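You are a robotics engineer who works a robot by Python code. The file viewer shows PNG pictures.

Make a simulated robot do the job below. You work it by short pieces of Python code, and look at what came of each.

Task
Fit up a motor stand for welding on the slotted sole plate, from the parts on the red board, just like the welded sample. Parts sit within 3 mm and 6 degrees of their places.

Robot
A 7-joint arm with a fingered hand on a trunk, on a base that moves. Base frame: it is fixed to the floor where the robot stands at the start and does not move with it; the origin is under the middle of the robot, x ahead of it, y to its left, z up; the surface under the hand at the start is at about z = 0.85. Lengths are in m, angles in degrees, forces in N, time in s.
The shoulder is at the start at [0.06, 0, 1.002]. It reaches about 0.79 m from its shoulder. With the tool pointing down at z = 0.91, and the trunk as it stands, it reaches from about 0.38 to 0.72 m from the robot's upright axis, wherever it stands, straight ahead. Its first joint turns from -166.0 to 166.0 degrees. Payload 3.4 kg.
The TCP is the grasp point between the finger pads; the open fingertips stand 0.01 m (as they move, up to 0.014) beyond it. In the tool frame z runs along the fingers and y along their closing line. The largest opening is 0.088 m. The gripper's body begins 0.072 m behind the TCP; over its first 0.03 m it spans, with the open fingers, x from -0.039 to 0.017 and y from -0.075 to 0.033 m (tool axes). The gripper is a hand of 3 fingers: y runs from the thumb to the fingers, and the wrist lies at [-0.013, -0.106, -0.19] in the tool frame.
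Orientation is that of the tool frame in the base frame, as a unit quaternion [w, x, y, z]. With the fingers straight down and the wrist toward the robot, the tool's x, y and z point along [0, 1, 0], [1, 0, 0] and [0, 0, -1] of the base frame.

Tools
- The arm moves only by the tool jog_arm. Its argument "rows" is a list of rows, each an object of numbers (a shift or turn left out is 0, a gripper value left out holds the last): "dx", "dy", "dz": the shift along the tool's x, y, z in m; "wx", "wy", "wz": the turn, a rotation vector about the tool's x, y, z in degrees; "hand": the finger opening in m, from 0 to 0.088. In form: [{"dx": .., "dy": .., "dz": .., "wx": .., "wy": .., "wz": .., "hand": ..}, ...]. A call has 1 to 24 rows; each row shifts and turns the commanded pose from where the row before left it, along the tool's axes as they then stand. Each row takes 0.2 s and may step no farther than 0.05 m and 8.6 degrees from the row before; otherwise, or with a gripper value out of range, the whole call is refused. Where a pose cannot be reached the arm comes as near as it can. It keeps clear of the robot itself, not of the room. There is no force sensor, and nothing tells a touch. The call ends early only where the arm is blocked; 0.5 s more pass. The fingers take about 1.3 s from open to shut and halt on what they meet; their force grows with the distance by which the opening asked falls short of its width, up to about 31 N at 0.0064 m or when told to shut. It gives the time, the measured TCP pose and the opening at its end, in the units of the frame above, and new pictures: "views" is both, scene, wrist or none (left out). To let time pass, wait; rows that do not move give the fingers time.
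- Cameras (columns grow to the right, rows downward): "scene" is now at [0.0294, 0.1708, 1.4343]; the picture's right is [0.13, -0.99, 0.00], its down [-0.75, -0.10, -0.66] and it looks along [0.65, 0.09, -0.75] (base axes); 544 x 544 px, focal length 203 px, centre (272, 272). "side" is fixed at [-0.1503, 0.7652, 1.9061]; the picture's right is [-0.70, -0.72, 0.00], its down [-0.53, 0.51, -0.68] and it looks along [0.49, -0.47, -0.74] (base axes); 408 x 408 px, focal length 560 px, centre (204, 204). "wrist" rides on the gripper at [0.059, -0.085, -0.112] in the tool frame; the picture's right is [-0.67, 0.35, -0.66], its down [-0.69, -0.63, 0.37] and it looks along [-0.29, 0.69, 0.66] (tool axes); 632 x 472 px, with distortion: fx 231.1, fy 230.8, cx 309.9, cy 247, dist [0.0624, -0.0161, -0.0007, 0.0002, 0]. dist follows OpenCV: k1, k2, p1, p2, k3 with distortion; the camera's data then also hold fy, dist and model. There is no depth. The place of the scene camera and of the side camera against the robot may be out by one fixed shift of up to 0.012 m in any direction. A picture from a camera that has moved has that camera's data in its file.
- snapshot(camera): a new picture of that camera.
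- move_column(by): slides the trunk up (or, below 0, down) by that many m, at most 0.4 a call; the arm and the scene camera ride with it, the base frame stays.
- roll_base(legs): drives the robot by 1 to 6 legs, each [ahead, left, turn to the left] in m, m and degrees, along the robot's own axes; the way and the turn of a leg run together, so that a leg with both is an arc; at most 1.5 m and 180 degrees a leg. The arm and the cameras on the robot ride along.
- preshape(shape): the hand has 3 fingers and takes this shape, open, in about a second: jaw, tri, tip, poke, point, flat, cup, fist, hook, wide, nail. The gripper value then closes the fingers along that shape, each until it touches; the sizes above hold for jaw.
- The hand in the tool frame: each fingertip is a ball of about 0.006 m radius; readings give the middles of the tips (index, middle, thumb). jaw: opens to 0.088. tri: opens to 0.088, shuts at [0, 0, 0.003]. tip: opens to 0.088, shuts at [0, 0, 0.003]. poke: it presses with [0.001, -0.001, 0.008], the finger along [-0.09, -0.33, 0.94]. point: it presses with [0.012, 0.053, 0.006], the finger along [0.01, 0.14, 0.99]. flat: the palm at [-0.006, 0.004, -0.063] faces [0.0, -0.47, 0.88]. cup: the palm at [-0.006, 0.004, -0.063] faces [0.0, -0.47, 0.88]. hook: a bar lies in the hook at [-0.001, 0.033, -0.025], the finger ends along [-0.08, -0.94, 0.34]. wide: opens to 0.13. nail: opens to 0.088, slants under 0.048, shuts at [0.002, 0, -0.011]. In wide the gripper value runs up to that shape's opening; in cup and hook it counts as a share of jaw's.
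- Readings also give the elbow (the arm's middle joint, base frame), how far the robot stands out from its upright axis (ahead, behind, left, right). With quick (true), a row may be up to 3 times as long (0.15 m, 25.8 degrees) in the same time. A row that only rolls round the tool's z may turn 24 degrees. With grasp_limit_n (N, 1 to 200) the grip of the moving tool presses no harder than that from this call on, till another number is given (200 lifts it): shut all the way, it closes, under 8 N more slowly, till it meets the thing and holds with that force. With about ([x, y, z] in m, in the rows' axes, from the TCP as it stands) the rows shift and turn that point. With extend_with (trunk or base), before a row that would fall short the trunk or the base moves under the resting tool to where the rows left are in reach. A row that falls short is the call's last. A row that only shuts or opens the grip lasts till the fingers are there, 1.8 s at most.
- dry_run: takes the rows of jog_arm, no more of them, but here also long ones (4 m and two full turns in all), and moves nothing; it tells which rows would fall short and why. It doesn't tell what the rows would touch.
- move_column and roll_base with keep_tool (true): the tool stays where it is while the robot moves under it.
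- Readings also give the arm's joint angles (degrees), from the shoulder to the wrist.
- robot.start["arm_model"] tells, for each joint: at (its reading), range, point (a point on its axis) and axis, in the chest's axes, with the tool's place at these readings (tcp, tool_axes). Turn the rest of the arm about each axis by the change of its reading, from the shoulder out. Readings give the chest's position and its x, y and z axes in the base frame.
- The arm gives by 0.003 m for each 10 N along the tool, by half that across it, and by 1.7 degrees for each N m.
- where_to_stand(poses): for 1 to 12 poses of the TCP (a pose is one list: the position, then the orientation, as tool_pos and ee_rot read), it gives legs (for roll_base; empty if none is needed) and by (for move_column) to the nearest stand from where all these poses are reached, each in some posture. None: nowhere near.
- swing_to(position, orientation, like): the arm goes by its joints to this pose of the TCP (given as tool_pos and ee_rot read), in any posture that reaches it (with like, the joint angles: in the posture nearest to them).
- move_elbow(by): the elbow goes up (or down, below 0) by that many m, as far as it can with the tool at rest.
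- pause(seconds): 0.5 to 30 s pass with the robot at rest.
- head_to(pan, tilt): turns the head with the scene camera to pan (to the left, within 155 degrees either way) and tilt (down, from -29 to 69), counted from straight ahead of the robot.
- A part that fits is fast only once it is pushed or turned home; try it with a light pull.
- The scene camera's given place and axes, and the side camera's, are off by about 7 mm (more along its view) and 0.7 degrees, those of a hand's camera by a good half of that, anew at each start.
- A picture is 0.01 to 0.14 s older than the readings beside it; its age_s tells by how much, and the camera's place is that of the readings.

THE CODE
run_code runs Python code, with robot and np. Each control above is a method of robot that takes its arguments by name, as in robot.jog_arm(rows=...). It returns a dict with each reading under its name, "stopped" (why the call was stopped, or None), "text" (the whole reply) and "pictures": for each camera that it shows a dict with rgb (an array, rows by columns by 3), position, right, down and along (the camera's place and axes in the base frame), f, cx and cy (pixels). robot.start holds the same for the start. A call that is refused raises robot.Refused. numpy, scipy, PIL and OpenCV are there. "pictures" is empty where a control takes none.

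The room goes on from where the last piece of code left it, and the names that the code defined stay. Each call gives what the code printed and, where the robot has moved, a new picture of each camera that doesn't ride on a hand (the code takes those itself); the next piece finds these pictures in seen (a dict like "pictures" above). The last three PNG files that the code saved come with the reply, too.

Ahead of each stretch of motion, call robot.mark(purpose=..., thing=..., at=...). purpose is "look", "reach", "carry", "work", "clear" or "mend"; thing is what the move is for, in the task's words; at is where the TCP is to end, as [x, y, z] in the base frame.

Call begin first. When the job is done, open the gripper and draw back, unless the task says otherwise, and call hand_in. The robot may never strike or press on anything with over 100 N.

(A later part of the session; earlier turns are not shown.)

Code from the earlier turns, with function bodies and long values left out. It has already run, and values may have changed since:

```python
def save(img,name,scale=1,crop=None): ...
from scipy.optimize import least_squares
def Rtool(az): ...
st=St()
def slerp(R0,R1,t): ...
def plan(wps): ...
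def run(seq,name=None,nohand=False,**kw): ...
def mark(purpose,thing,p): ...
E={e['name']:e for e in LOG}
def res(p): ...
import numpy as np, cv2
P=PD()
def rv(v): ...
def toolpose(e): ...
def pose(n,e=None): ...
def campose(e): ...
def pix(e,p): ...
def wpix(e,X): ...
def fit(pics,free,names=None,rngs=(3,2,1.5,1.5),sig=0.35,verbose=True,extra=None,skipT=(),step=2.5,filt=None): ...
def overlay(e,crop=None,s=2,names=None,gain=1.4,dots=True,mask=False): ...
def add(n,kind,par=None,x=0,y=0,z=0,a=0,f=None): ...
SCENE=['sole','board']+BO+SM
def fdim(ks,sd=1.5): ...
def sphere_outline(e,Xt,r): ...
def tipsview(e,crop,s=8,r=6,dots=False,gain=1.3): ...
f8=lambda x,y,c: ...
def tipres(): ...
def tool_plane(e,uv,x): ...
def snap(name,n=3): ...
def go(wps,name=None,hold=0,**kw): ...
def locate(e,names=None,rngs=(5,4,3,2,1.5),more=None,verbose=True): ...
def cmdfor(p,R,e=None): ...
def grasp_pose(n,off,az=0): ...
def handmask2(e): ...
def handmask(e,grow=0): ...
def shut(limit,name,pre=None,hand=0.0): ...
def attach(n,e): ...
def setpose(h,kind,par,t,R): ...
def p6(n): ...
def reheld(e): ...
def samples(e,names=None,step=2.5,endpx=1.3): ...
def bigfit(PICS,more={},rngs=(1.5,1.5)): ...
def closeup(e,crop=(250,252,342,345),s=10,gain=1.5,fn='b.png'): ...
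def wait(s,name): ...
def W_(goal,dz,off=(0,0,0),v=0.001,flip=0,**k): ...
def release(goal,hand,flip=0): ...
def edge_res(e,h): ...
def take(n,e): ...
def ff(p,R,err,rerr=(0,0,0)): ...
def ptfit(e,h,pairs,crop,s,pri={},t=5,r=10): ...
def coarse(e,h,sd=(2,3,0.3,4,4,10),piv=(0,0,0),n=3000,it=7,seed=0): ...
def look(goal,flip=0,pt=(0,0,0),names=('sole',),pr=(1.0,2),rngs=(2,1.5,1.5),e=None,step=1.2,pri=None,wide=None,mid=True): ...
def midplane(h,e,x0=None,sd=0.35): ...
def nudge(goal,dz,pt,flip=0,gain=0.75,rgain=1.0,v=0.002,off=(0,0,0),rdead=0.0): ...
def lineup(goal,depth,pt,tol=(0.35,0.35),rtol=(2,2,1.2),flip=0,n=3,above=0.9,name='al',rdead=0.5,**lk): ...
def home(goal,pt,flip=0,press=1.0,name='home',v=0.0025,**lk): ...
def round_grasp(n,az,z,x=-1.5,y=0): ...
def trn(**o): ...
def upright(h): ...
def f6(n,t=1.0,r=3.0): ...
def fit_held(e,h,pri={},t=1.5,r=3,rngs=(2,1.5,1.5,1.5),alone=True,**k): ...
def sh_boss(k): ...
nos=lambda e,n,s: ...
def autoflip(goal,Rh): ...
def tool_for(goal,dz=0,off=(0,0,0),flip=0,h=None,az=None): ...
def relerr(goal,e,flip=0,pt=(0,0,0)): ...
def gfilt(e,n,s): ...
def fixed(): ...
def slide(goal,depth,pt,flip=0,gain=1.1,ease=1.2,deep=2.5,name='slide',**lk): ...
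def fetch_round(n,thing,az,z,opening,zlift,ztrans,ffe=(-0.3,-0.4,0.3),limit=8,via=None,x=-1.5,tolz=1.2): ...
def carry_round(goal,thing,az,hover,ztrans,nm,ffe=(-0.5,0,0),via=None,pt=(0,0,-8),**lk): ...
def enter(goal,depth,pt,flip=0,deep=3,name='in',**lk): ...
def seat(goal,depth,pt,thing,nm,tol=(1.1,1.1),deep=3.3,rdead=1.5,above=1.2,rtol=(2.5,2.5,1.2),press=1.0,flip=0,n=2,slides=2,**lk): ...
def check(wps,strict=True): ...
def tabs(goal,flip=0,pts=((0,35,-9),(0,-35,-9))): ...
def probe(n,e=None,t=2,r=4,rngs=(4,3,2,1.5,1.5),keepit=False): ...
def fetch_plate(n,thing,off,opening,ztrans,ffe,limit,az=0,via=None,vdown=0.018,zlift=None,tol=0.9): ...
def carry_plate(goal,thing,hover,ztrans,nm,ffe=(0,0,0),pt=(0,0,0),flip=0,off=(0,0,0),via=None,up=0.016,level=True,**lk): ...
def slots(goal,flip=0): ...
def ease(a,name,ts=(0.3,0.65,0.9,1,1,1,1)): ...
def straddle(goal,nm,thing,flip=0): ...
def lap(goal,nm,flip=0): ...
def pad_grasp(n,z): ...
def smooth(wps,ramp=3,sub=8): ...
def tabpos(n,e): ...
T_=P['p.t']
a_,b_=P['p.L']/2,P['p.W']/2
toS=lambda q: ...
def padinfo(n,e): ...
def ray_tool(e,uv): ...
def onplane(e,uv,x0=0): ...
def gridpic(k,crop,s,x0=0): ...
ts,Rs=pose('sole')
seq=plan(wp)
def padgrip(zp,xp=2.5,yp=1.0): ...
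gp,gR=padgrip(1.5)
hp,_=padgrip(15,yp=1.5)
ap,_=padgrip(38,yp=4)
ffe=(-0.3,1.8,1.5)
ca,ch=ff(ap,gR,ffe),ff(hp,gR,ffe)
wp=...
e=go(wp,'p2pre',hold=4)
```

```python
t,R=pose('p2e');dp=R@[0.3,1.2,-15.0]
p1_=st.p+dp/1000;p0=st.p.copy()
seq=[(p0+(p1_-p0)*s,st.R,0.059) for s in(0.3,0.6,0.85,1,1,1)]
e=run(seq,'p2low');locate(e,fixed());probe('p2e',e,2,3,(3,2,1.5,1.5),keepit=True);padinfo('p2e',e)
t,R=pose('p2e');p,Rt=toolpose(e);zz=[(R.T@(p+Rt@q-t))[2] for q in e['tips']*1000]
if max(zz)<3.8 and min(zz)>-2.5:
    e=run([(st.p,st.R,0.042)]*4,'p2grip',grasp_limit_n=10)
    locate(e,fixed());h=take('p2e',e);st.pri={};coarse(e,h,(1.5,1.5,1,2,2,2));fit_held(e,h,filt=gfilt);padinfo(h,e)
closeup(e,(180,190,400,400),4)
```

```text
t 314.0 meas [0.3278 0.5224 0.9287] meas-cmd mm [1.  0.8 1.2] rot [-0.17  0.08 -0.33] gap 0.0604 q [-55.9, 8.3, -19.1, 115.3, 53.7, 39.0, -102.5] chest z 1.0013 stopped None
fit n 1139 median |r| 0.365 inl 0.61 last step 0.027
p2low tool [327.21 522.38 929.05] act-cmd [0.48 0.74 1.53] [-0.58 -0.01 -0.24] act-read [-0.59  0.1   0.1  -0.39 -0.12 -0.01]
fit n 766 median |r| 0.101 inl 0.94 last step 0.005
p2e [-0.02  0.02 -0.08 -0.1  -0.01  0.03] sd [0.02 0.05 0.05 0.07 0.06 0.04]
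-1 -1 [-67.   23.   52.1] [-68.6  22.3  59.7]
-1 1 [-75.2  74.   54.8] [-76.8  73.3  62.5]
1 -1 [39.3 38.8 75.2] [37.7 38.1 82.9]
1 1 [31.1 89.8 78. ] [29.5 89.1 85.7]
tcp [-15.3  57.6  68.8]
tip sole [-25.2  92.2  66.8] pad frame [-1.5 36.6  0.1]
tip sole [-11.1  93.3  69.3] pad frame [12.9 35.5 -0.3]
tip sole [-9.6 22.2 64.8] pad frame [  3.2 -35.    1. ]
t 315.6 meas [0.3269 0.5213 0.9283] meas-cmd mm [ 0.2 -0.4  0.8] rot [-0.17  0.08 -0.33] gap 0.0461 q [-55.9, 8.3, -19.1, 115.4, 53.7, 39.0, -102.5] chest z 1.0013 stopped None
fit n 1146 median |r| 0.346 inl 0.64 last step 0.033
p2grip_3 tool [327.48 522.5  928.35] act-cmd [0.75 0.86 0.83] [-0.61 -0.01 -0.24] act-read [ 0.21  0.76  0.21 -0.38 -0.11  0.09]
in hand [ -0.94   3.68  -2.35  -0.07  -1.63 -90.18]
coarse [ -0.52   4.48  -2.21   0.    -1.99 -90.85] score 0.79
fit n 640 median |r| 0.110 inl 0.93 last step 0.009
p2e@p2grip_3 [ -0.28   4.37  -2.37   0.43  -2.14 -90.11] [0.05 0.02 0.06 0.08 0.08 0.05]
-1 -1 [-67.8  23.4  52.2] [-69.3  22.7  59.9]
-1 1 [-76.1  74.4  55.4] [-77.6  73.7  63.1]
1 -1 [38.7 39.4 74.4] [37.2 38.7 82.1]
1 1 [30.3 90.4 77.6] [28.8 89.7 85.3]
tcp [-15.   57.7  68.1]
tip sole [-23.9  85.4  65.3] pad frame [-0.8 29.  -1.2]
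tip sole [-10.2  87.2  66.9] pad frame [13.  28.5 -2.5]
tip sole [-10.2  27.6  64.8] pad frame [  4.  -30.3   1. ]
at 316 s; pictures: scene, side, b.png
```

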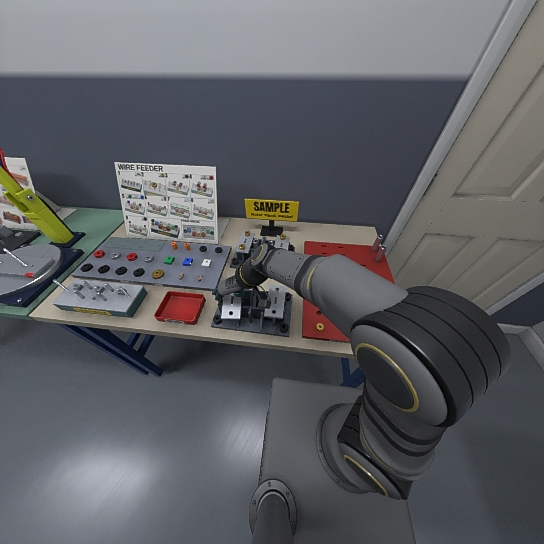

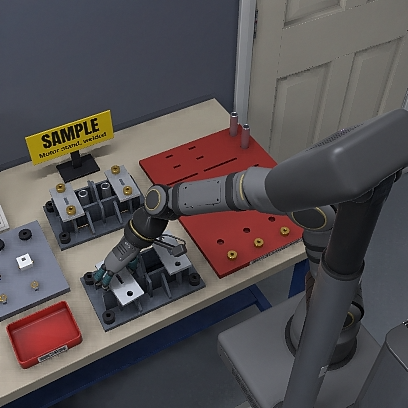

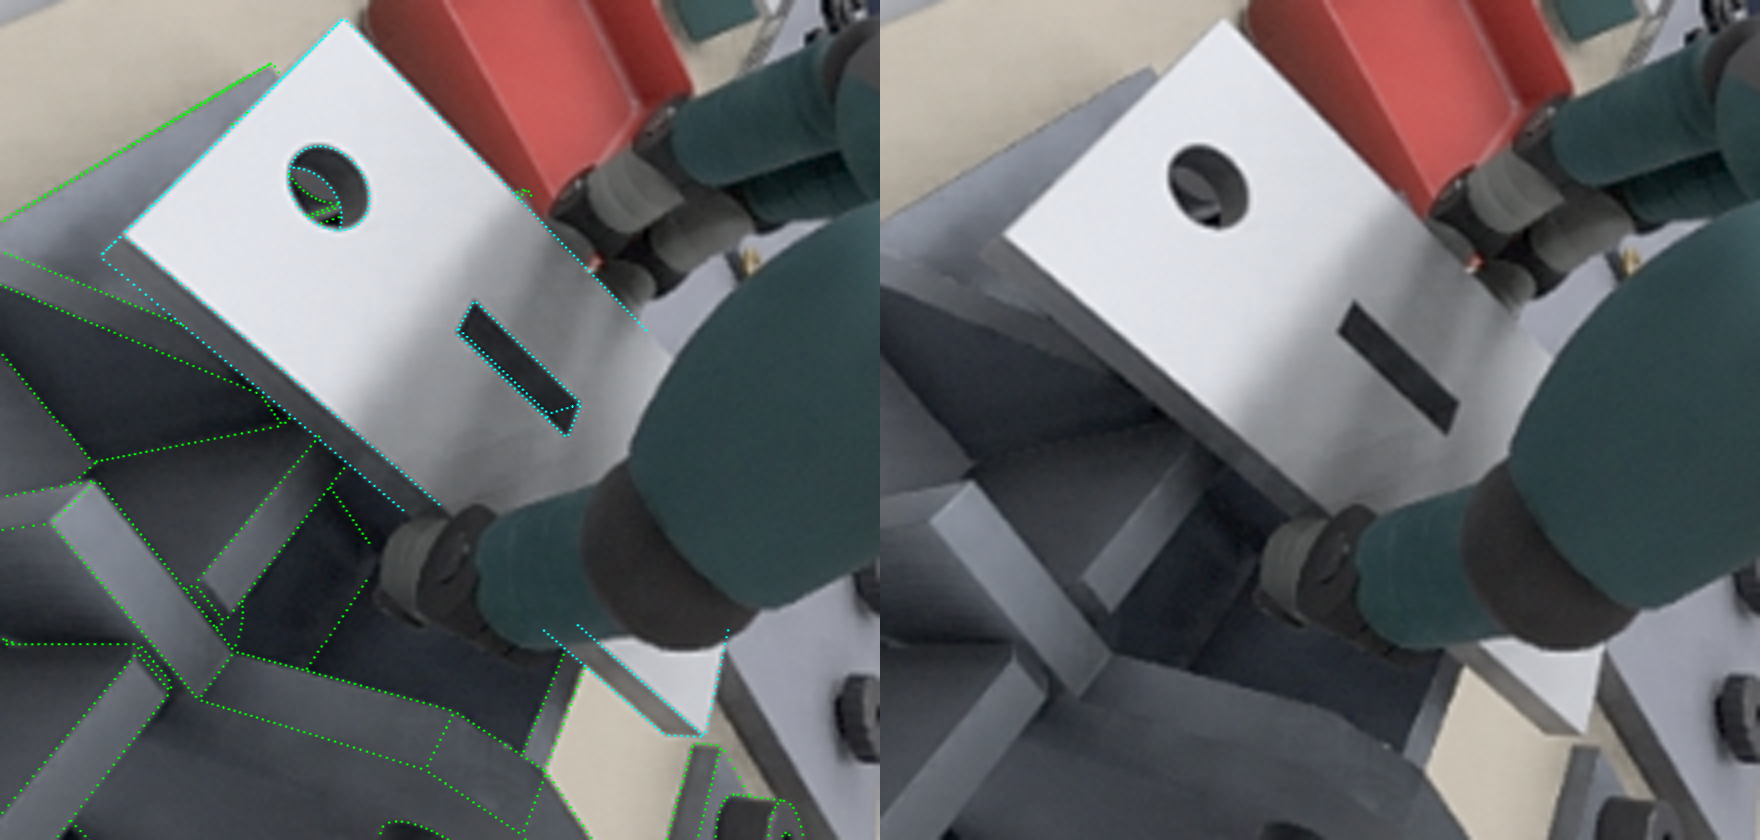

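```python
WW=dict(names=fixed(),wide=(1.5,1.5,1.5,5,4,3),step=1.0,rngs=(2,1.5,1.5));W0=dict(WW);W0.pop('wide')
c=cmdfor(*tool_for('ApL',16))
mid=dict(p=st.p+[0.001,0.001,0.012],R=slerp(st.R,c['R'],0.45),v=0.004,r=0.005)
wp=[mid,dict(**c,v=0.005)];check(wp);seq=smooth(wp,ramp=1);print(len(seq))
mark('mend','top pad',tool_for('ApL')[0]/1000)
e=run(seq+[seq[-1]]*3,'p2hov');d,w=look('ApL',**WW);padinfo(st.held,e)
closeup(e,(180,190,400,400),4)
```

```text
7 rows: every row is in reach
8
t 318.4 meas [0.3448 0.5336 0.9399] meas-cmd mm [-1.5 -0.3  1.9] rot [-0.27  0.06 -0.29] gap 0.0416 q [-60.0, 17.3, -26.0, 101.3, 48.0, 50.1, -80.9] chest z 1.0017 stopped None
p2hov_3 tool [345.41 535.31 939.06] act-cmd [-0.91  1.38  1.09] [-0.52  0.13 -0.32] med 0.25
coarse [  2.41   5.24  -1.53 -12.63 -13.99 -83.35] score 0.31
fit n 488 median |r| 0.309 inl 0.65 last step 0.471
in hand [  4.29   4.85  -3.58 -17.31 -21.67 -84.04] sd [0.07 0.05 0.08 0.18 0.21 0.07]  | off [-2.15  5.02 14.89] rot [ 18.7  -18.58   6.25]
-1 -1 [-49.9  47.7  49.3] [-52.2  45.1  56.3]
-1 1 [-58.   96.4  64.6] [-60.3  93.8  71.7]
1 -1 [53.7 53.5 85.5] [51.4 50.9 92.6]
1 1 [ 45.6 102.3 100.9] [ 43.3  99.7 107.9]
tcp [ 2.7 70.8 78.8]
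tip sole [-2.6 97.4 75. ] pad frame [ 0.7 21.2 -7.4]
tip sole [11.9 95.  75.5] pad frame [ 14.4  16.8 -10.4]
tip sole [ 1.9 41.7 76.9] pad frame [  2.7 -31.4  11.4]
at 318 s; pictures: scene, side, b.png
```

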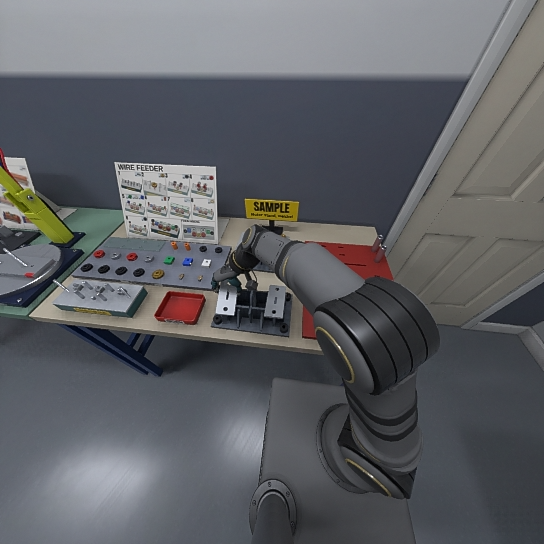

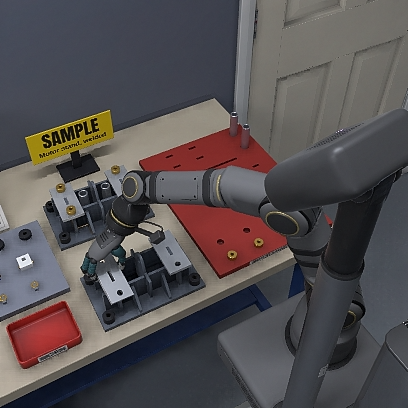

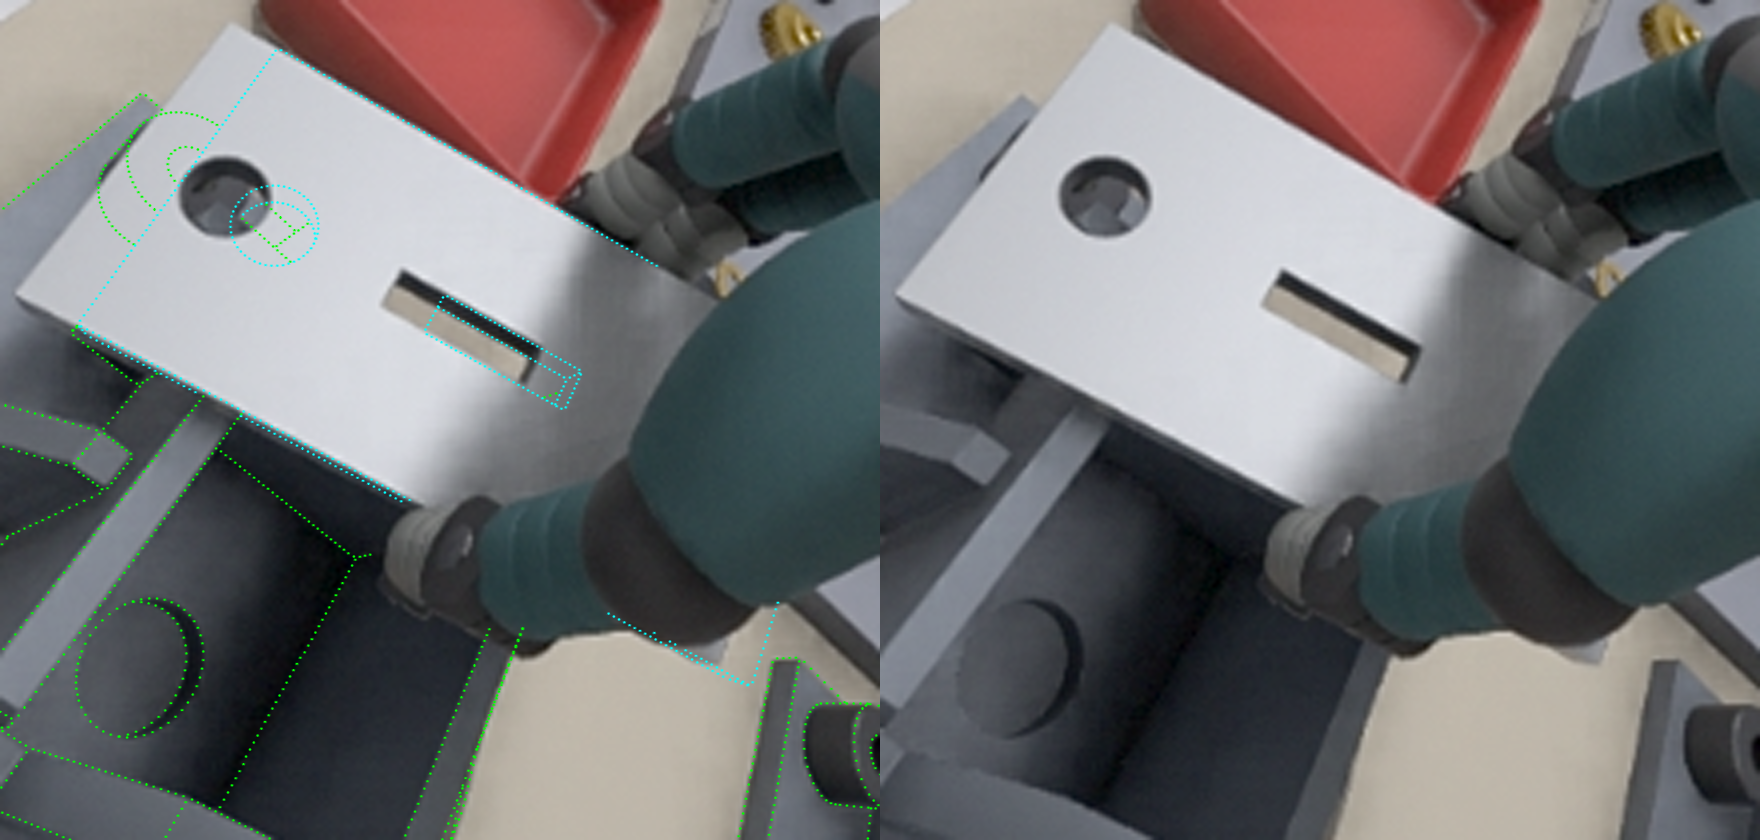

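```python
e=st.e;h=st.held
ptfit(e,h,[((-a_,b_,T_),(232,23)),((-a_,-b_,T_),(15,295)),((-40,0,T_),(226,196)),((-12.45,3.45,T_),(400,268)),((-12.45,-3.45,T_),(381,303)),((12.45,3.45,T_),(541,348)),((12.45,-3.45,T_),(526,383)),((a_,-b_,T_),(722,661))],(180,190),4,t=20,r=20)
d,w=look('ApL',**W0);padinfo(h,e)
def supports(n,e):
    t,R=pose(n,e);ts,Rs=pose('sole');Rl=Rs.T@R;tl=Rs.T@(t-ts)
    for nm,q in dict(ribendR=(-50,67,60.2),ribendL=(-50,73,60.2),tabNR=(-11,67,68),tabNL=(-11,73,68),tabFR=(11,67,68),tabFL=(11,73,68),webNR=(-33,46,59.7),webNL=(-33,90,59.7),farwebR=(27,48,59.7)).items(): print(nm,np.round(Rl.T@(np.array(q)-tl),1))
supports(h,e)
closeup(e,(170,180,400,400),4);save(seen['side']['rgb'],'c.png',8,(70,220,210,340));save(seen['scene']['rgb'],'a.png',10,(200,255,310,345))
```

```text
pts [  2.44  12.71  -4.35 -17.49 -16.94 -84.17] [-0.6  0.1  0.2 -0.4  0.1  0.2  0.4 -0.1 -0.1  0.6  0.4 -0.8 -0.2  0.2 -0.2  0.2]
p2hov_3 tool [345.42 535.31 939.07] act-cmd [-0.91  1.37  1.1 ] [-0.52  0.13 -0.32] med 0.25
fit n 692 median |r| 0.098 inl 0.94 last step 0.012
in hand [  1.87  12.8   -3.77 -17.18 -17.68 -84.24] sd [0.04 0.02 0.05 0.11 0.1  0.05]  | off [-10.1    2.59  14.75] rot [ 14.76 -18.22   6.06]
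-1 -1 [-58.3  44.2  51.2] [-60.6  42.1  58.4]
-1 1 [-65.7  94.   63.3] [-68.   91.9  70.5]
1 -1 [45.5 51.1 86.6] [43.2 49.  93.8]
1 1 [ 38.1 100.9  98.7] [ 35.8  98.8 105.9]
tcp [ 2.7 70.8 78.8]
tip sole [-2.6 97.4 75. ] pad frame [ 8.6 22.8 -8.8]
tip sole [11.9 95.  75.5] pad frame [ 22.4  18.6 -12. ]
tip sole [ 1.9 41.7 76.9] pad frame [ 10.  -30.9   6.4]
ribendR [-42.8  -3.1  -0.3]
ribendL [-42.4   2.7  -1.9]
tabNR [-3.4 -6.8 -4.6]
tabNL [-3.1 -1.  -6.2]
tabFR [ 17.3 -10.  -11.1]
tabFL [ 17.7  -4.2 -12.7]
webNR [-28.2 -25.8  -0.1]
webNL [-25.5  16.5 -11.9]
farwebR [ 28.6 -32.5 -18.4]
at 318 s; pictures: b.png, c.png, a.png
```

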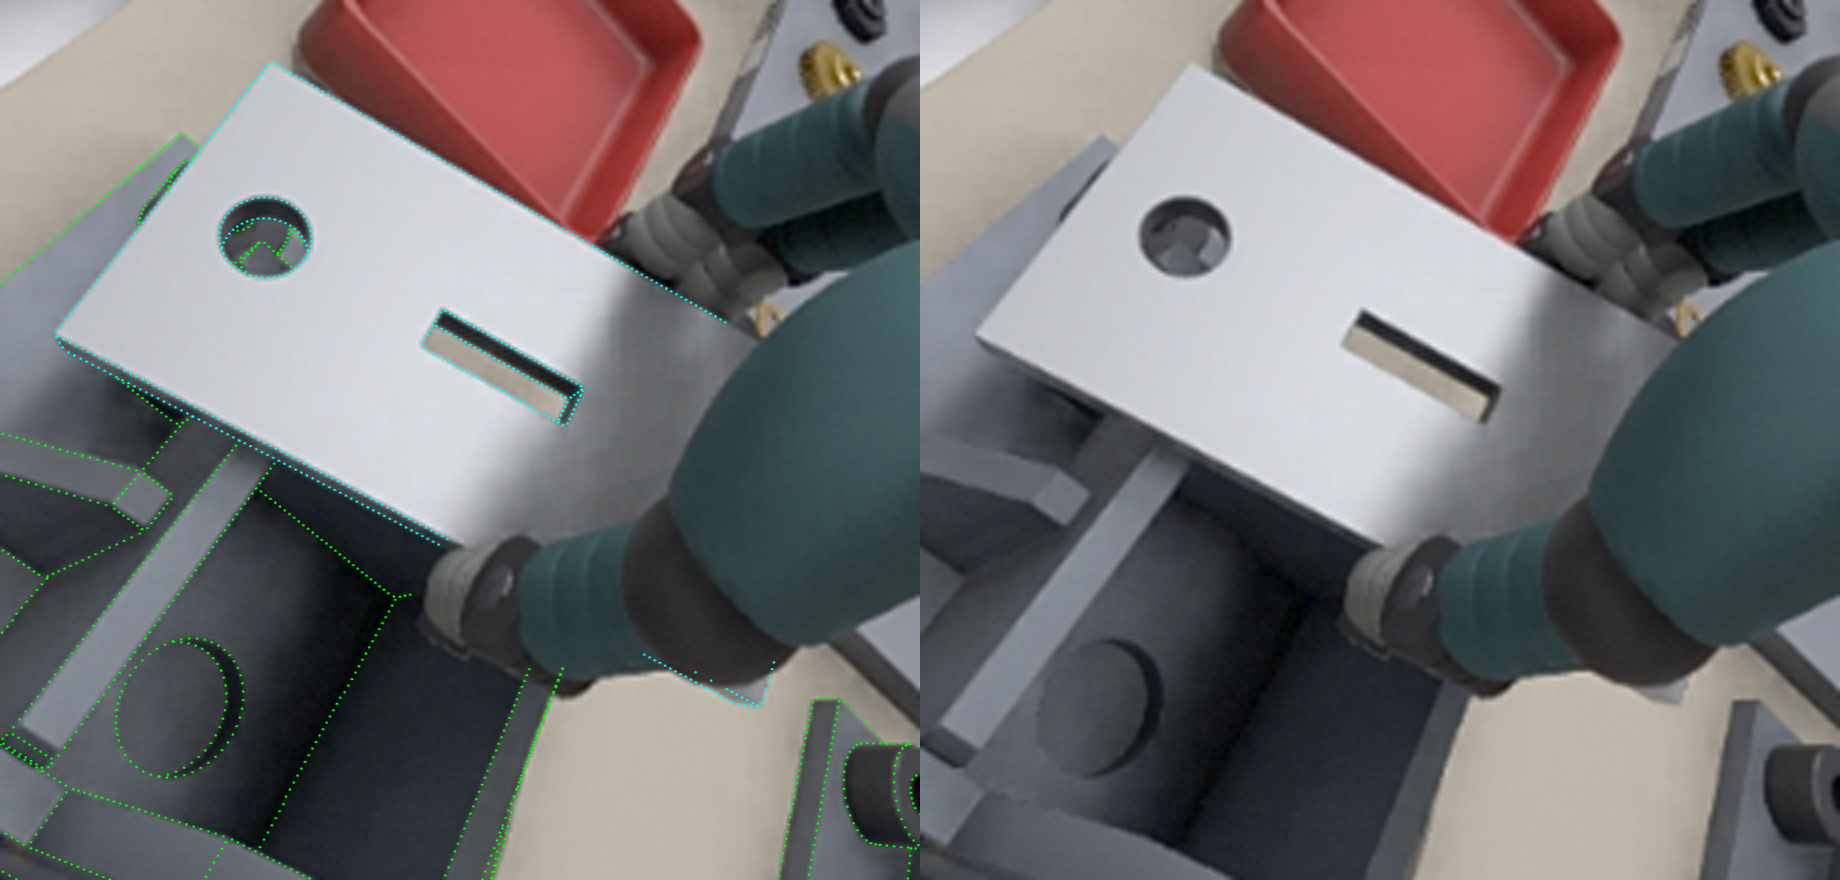

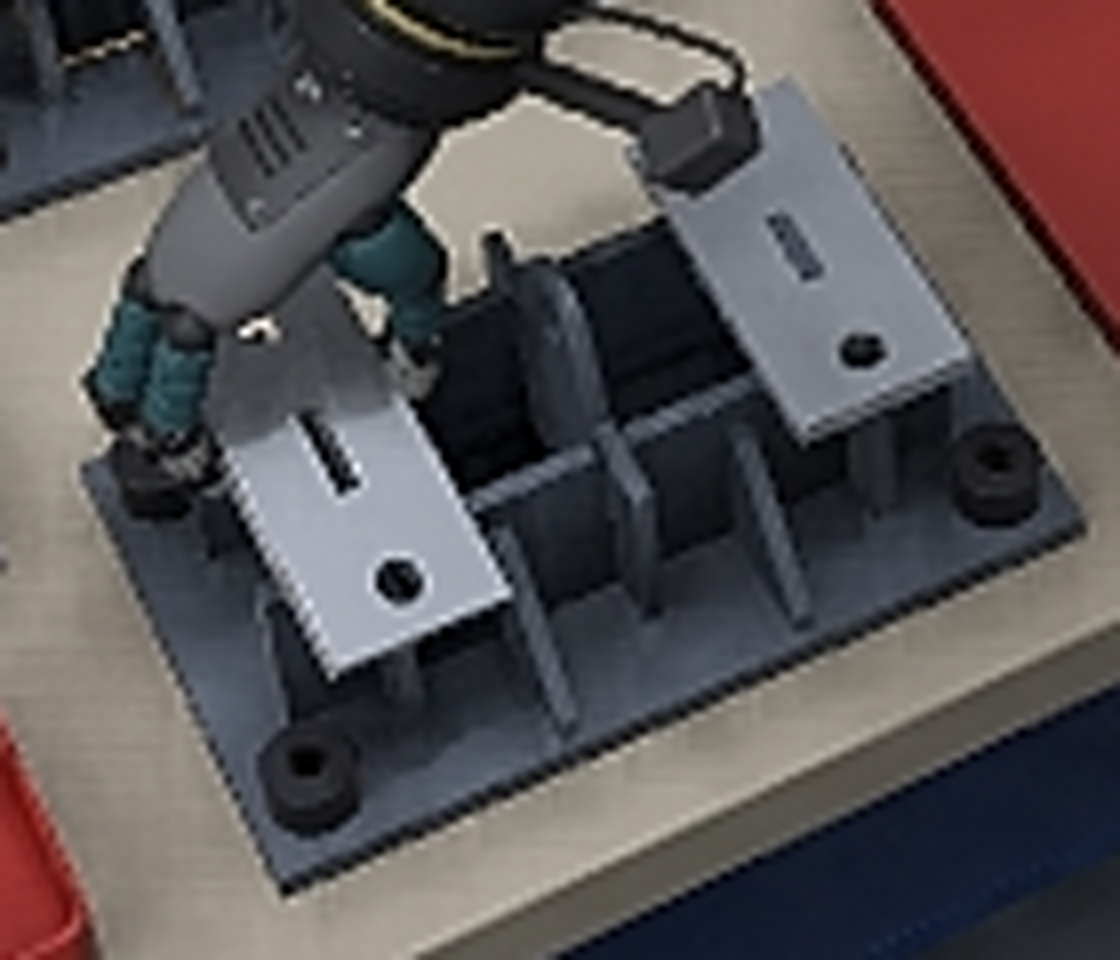

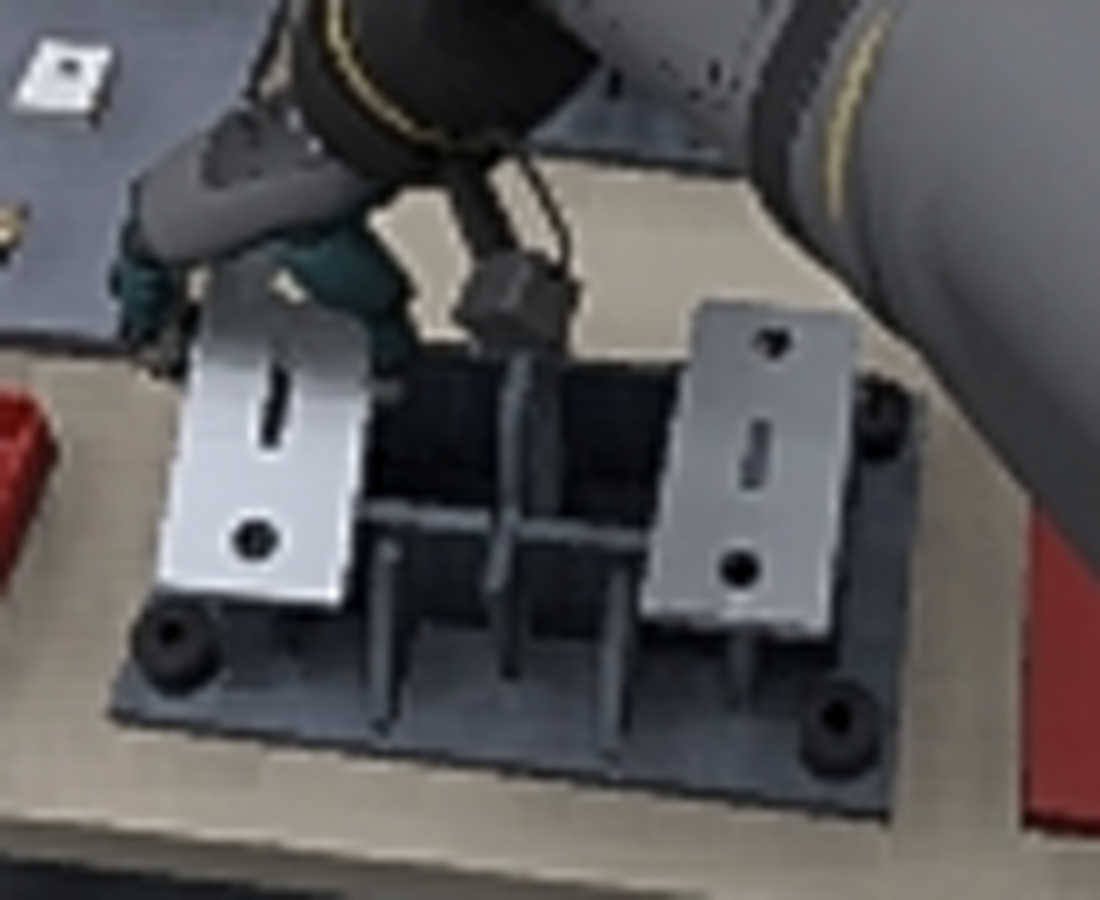

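```python
mark('mend','top pad',st.p+[0,0,-0.009])
p0=st.p.copy()
seq=[(p0+np.array([x,0,-z])/1000,st.R,hh) for x,z,hh in((0.3,2,0.042),(0.6,4.5,0.042),(1,7,0.042),(1,8.5,0.046),(1,8.5,0.052),(1,8.5,0.058),(1,8.5,0.064),(1,8.5,0.064),(1,8.5,0.064))]
st.held=None
e=run(seq,'p2down');save(overlay(e,crop=(170,180,400,400),s=4,dots=False),'a.png')
```

```text
t 321.4 meas [0.3455 0.5347 0.9322] meas-cmd mm [-1.8  0.8  2.7] rot [-0.17  0.19 -0.18] gap 0.0633 q [-59.3, 18.2, -25.5, 101.7, 49.2, 49.5, -82.3] chest z 1.0017 stopped None
at 321 s; pictures: scene, side, a.png
```

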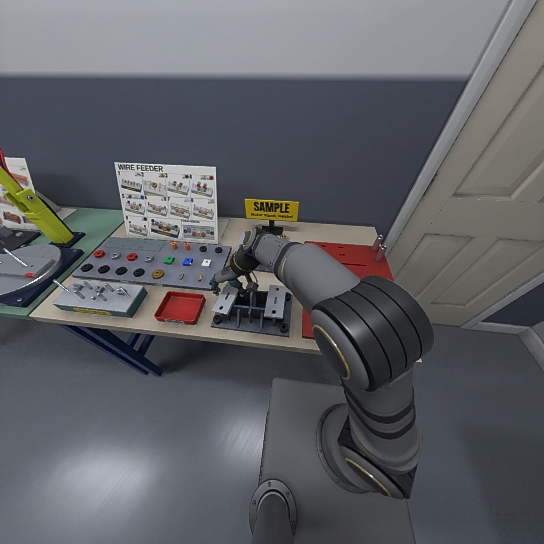

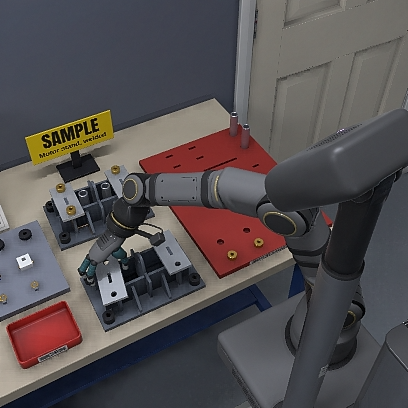

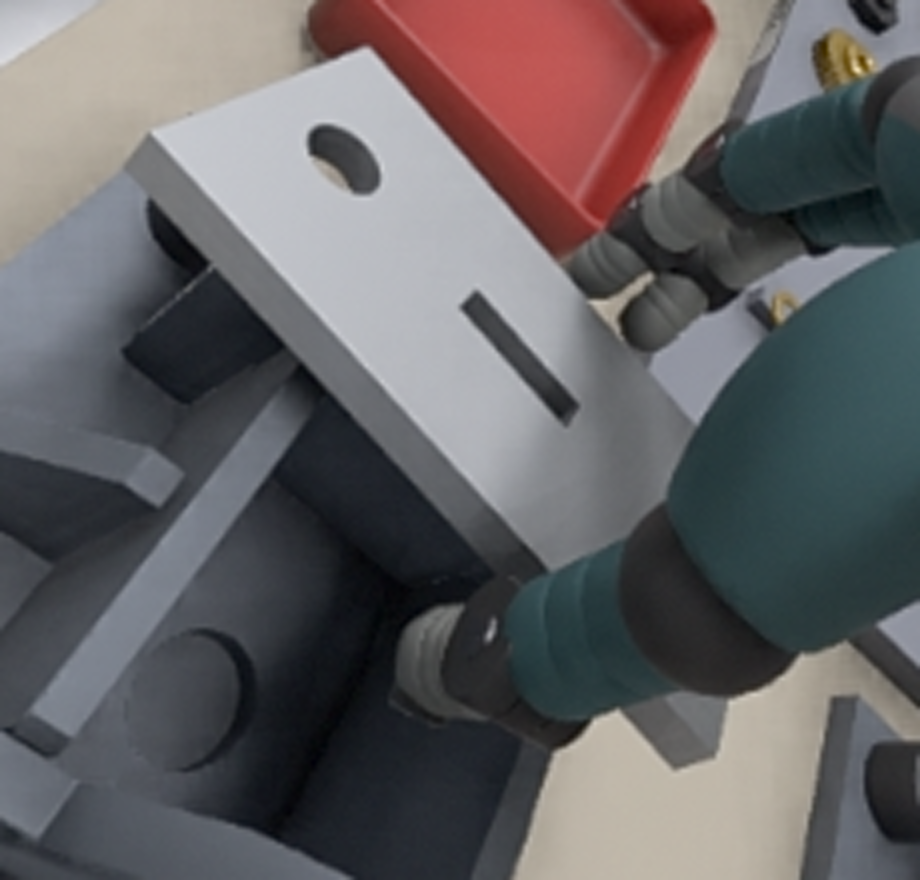

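```python
e=st.e
add('p2f','pad','sole',-8,76,67,3);P['p2f.rx']=-17;SCENE.append('p2f');e['scene']=list(SCENE)
ptfit(e,'p2f',[((-a_,b_,T_),(369,45)),((-a_,-b_,T_),(152,132)),((-a_,-b_,0),(126,168)),((-40,0,T_),(345,159)),((-12.45,3.45,T_),(476,290)),((-12.45,-3.45,T_),(460,308)),((12.45,3.45,T_),(579,405)),((12.45,-3.45,T_),(568,427)),((a_,-b_,T_),(715,757)),((a_,-b_,0),(675,769))],(170,180),4,t=20,r=20)
locate(e,fixed());fit([e],f6('p2f',2,3),names=['p2f'],rngs=(3,2,1.5,1.5),step=1.0);print(p6('p2f'))
padinfo('p2f',e);supports('p2f',e)
save(overlay(e,crop=(170,180,400,400),s=4),'a.png');save(seen['side']['rgb'],'c.png',8,(70,220,210,340))
```

```text
pts [ -9.68  71.82  67.54 -12.82  -2.54 -10.73] [-0.2  0.3 -0.  -0.1 -0.6 -0.   0.5  0.3  0.5 -0.5 -0.2 -0.1  0.6  0.1 -0.3  0.6  0.3 -0.4 -0.5  0. ]
fit n 1191 median |r| 0.267 inl 0.72 last step 0.019
p2down tool [346.9  535.   931.08] act-cmd [-0.42  1.06  1.6 ] [-0.48  0.14 -0.31] act-read [ 0.93  0.16 -0.84 -0.3  -0.   -0.06]
fit n 685 median |r| 0.123 inl 0.97 last step 0.018
[ -8.94  71.86  66.82 -12.8   -2.88 -10.97]
-1 -1 [-67.8  56.9  67.2] [-68.2  58.7  74.9]
-1 1 [-57.7 106.6  56.4] [-58.1 108.3  64.1]
1 -1 [39.8 37.2 77.2] [39.4 38.9 84.9]
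1 1 [49.9 86.8 66.4] [49.5 88.5 74.1]
tcp [ 4.2 70.5 70.8]
tip sole [ -0.7 108.5  66.1] pad frame [ 1.4 36.9  7. ]
tip sole [ 13.4 107.4  66. ] pad frame [15.4 38.6  6. ]
tip sole [ 4.4 32.5 68.9] pad frame [ 20.3 -35.5  -7.4]
ribendR [-39.9 -11.3  -5.5]
ribendL [-41.   -5.6  -4.1]
tabNR [-1.  -5.3  0.2]
tabNL [-2.1  0.4  1.5]
tabFR [20.5 -1.  -0.9]
tabFL [19.4  4.7  0.4]
webNR [-19.6 -28.  -11.5]
webNL [-27.5  14.2  -1.7]
farwebR [ 38.9 -14.4 -14. ]
at 321 s; pictures: a.png, c.png
```

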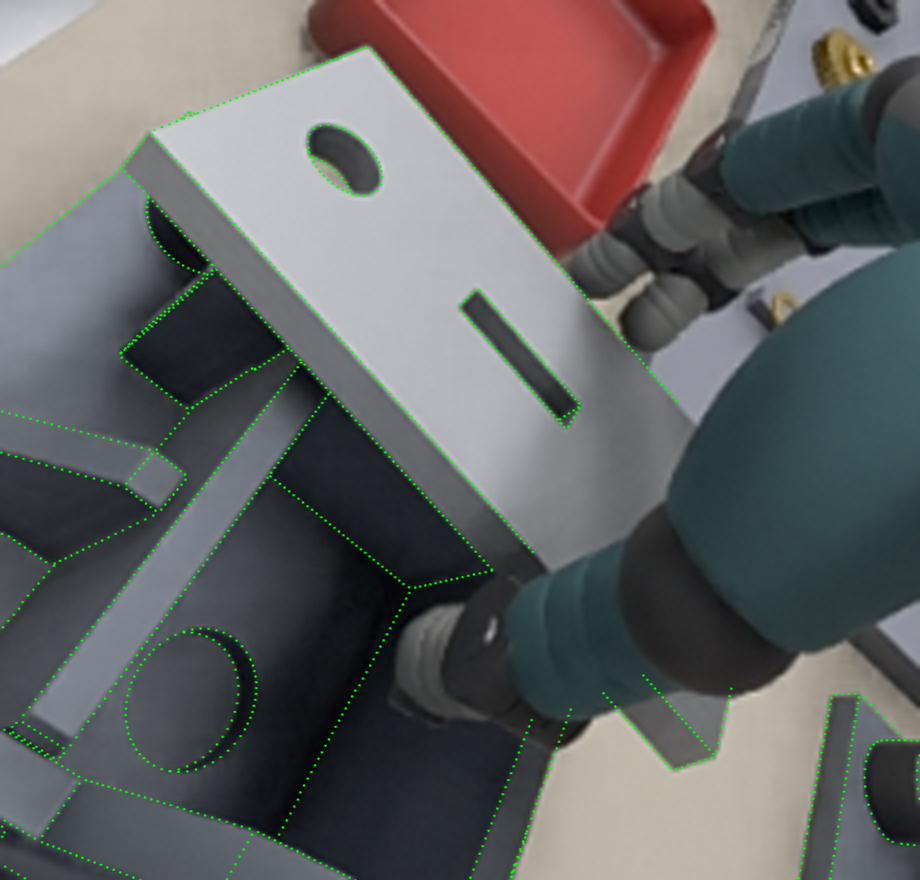

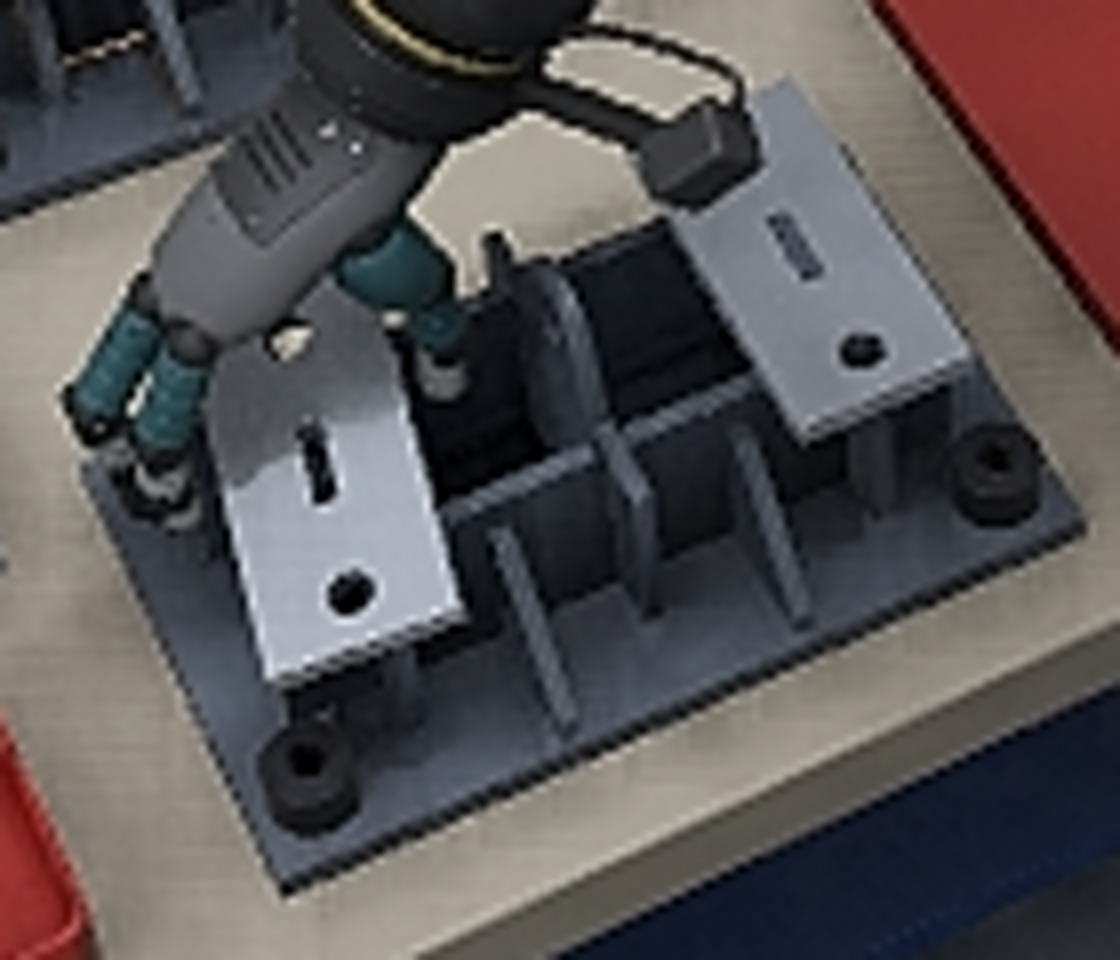

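```python
def padgrip(n,zp,xp=-0.5,yp=0.7):
    t,R=pose(n);gR=R@Rtool(90)@rv([-0.6,0,0]);return t+R@[xp,yp,zp+2.8],gR
def tipz(n,e):
    t,R=pose(n,e);p,Rt=toolpose(e);T=e['tips']*1000;T[:,2]=(3.1,3.1,2.4);return np.array([R.T@(p+Rt@q-t) for q in T])
gp,gR=padgrip('p2f',3.6);c=cmdfor(gp,gR)
wp=[dict(**c,v=0.004,hand=0.061)];check(wp);mark('mend','top pad',gp/1000)
seq=plan(wp);seq=[(p,R,0.064) for p,R,hh in seq]
e=run(seq+[(seq[-1][0],seq[-1][1],0.060)]*4,'p2sq')
locate(e,fixed());probe('p2f',e,2,3,(3,2,1.5,1.5),keepit=True);print(p6('p2f'));print(np.round(tipz('p2f',e),1))
closeup(e,(170,180,400,400),4)
```

```text
4 rows: every row is in reach
t 323.5 meas [0.3327 0.5374 0.9337] meas-cmd mm [-0.9 -0.2  2.2] rot [-0.21  0.01  0.07] gap 0.0598 q [-72.6, 16.0, -30.7, 102.0, 28.0, 42.6, -53.2] chest z 1.0017 stopped None
fit n 1372 median |r| 0.224 inl 0.77 last step 0.011
p2sq tool [333.61 538.83 933.23] act-cmd [0.01 1.16 1.74] [-0.39 -0.01 -0.04] act-read [ 0.31  0.75  0.04 -0.24 -0.03 -0.02]
fit n 747 median |r| 0.125 inl 0.93 last step 0.009
p2f [ 0.13 -0.09 -0.06  0.02 -0.54 -0.35] sd [0.03 0.04 0.07 0.06 0.08 0.04]
[ -8.81  71.77  66.76 -12.78  -3.42 -11.31]
[[ -5.7  36.7   3.9]
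 [  8.4  37.4   3.9]
 [ -0.8 -36.6   3.8]]
at 324 s; pictures: scene, side, b.png
```

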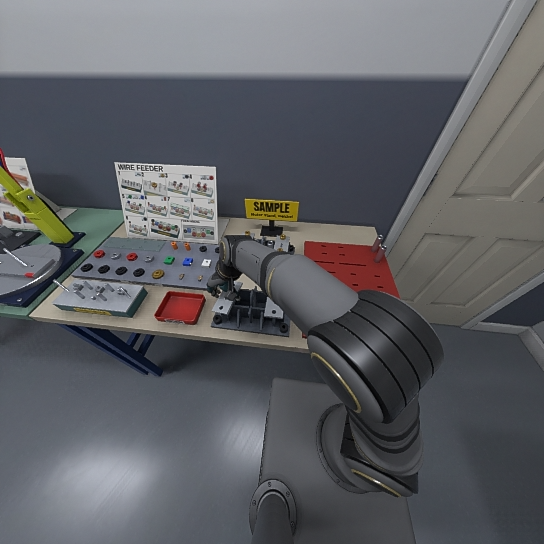

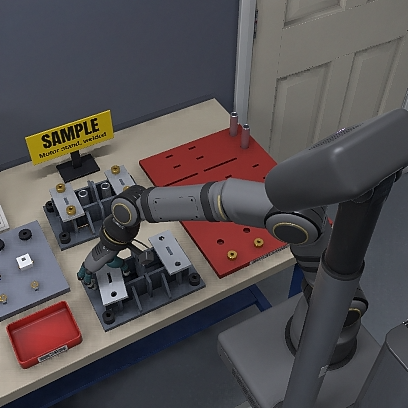

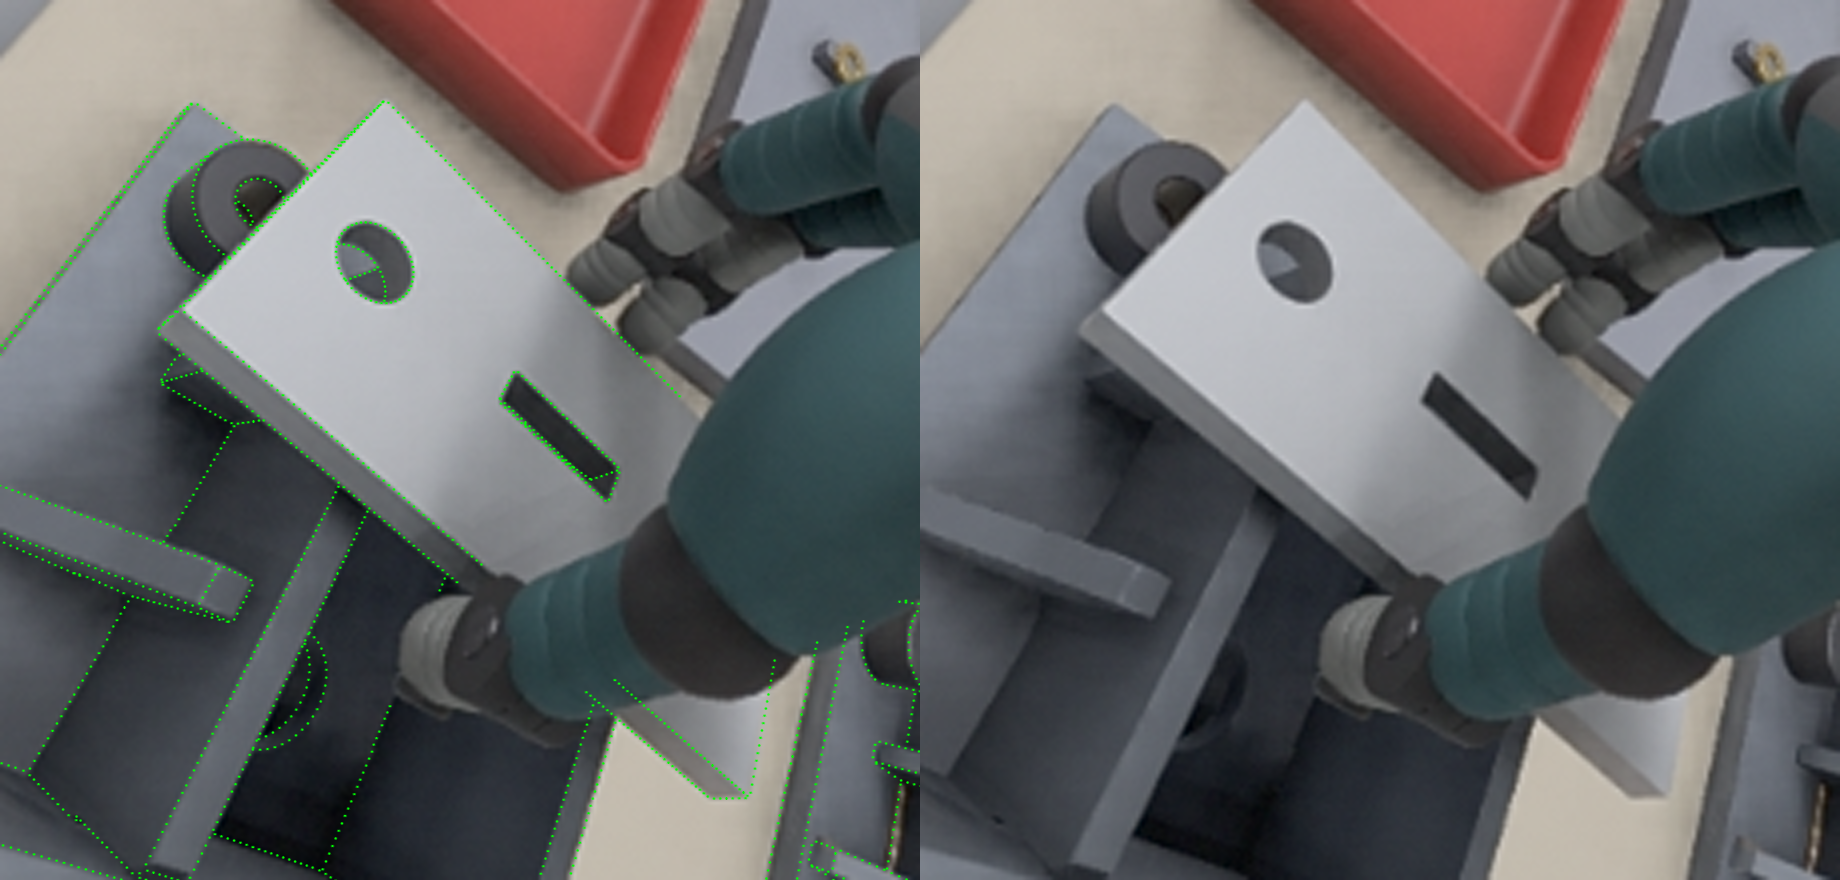

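```python
e=run([(st.p,st.R,0.041)]*4,'p2grip',grasp_limit_n=11)
locate(e,fixed());h=take('p2f',e);st.pri={};coarse(e,h,(1.5,1.5,1,2,2,2));fit_held(e,h,filt=gfilt);print(np.round(tipz(h,e),1),np.round(e['tips']*1000,1).tolist());print(relerr('ApL',e))
closeup(e,(170,180,400,400),4)
```

```text
t 325.1 meas [0.3328 0.5375 0.9336] meas-cmd mm [-0.8 -0.2  2.1] rot [-0.09  0.01  0.08] gap 0.0456 q [-72.6, 16.0, -30.7, 102.0, 28.1, 42.6, -53.2] chest z 1.0017 stopped None
fit n 1371 median |r| 0.225 inl 0.78 last step 0.011
p2grip_4 tool [333.73 538.86 933.13] act-cmd [0.14 1.19 1.65] [-0.37 -0.   -0.05] act-read [ 0.33  0.74  0.03 -0.28 -0.03 -0.02]
in hand [ -1.07  -0.09  -6.52  -0.35   0.64 -90.62]
coarse [ -0.61  -0.1   -6.7    0.1    1.02 -90.34] score 0.78
fit n 622 median |r| 0.118 inl 0.94 last step 0.006
p2f@p2grip_4 [ -0.91   0.1   -6.46  -0.18   0.93 -90.39] [0.06 0.02 0.06 0.08 0.08 0.05]
[[ -5.1  29.    3.8]
 [  8.7  29.6   3.8]
 [ -0.2 -30.    3.6]] [[5.0, 28.2, 3.1], [-8.8, 28.7, 3.1], [0.5, -30.8, 1.3]]
(array([-8.9735,  2.0132,  6.5848]), array([-12.683 ,  -4.4484, -11.0687]))
at 325 s; pictures: scene, side, b.png
```

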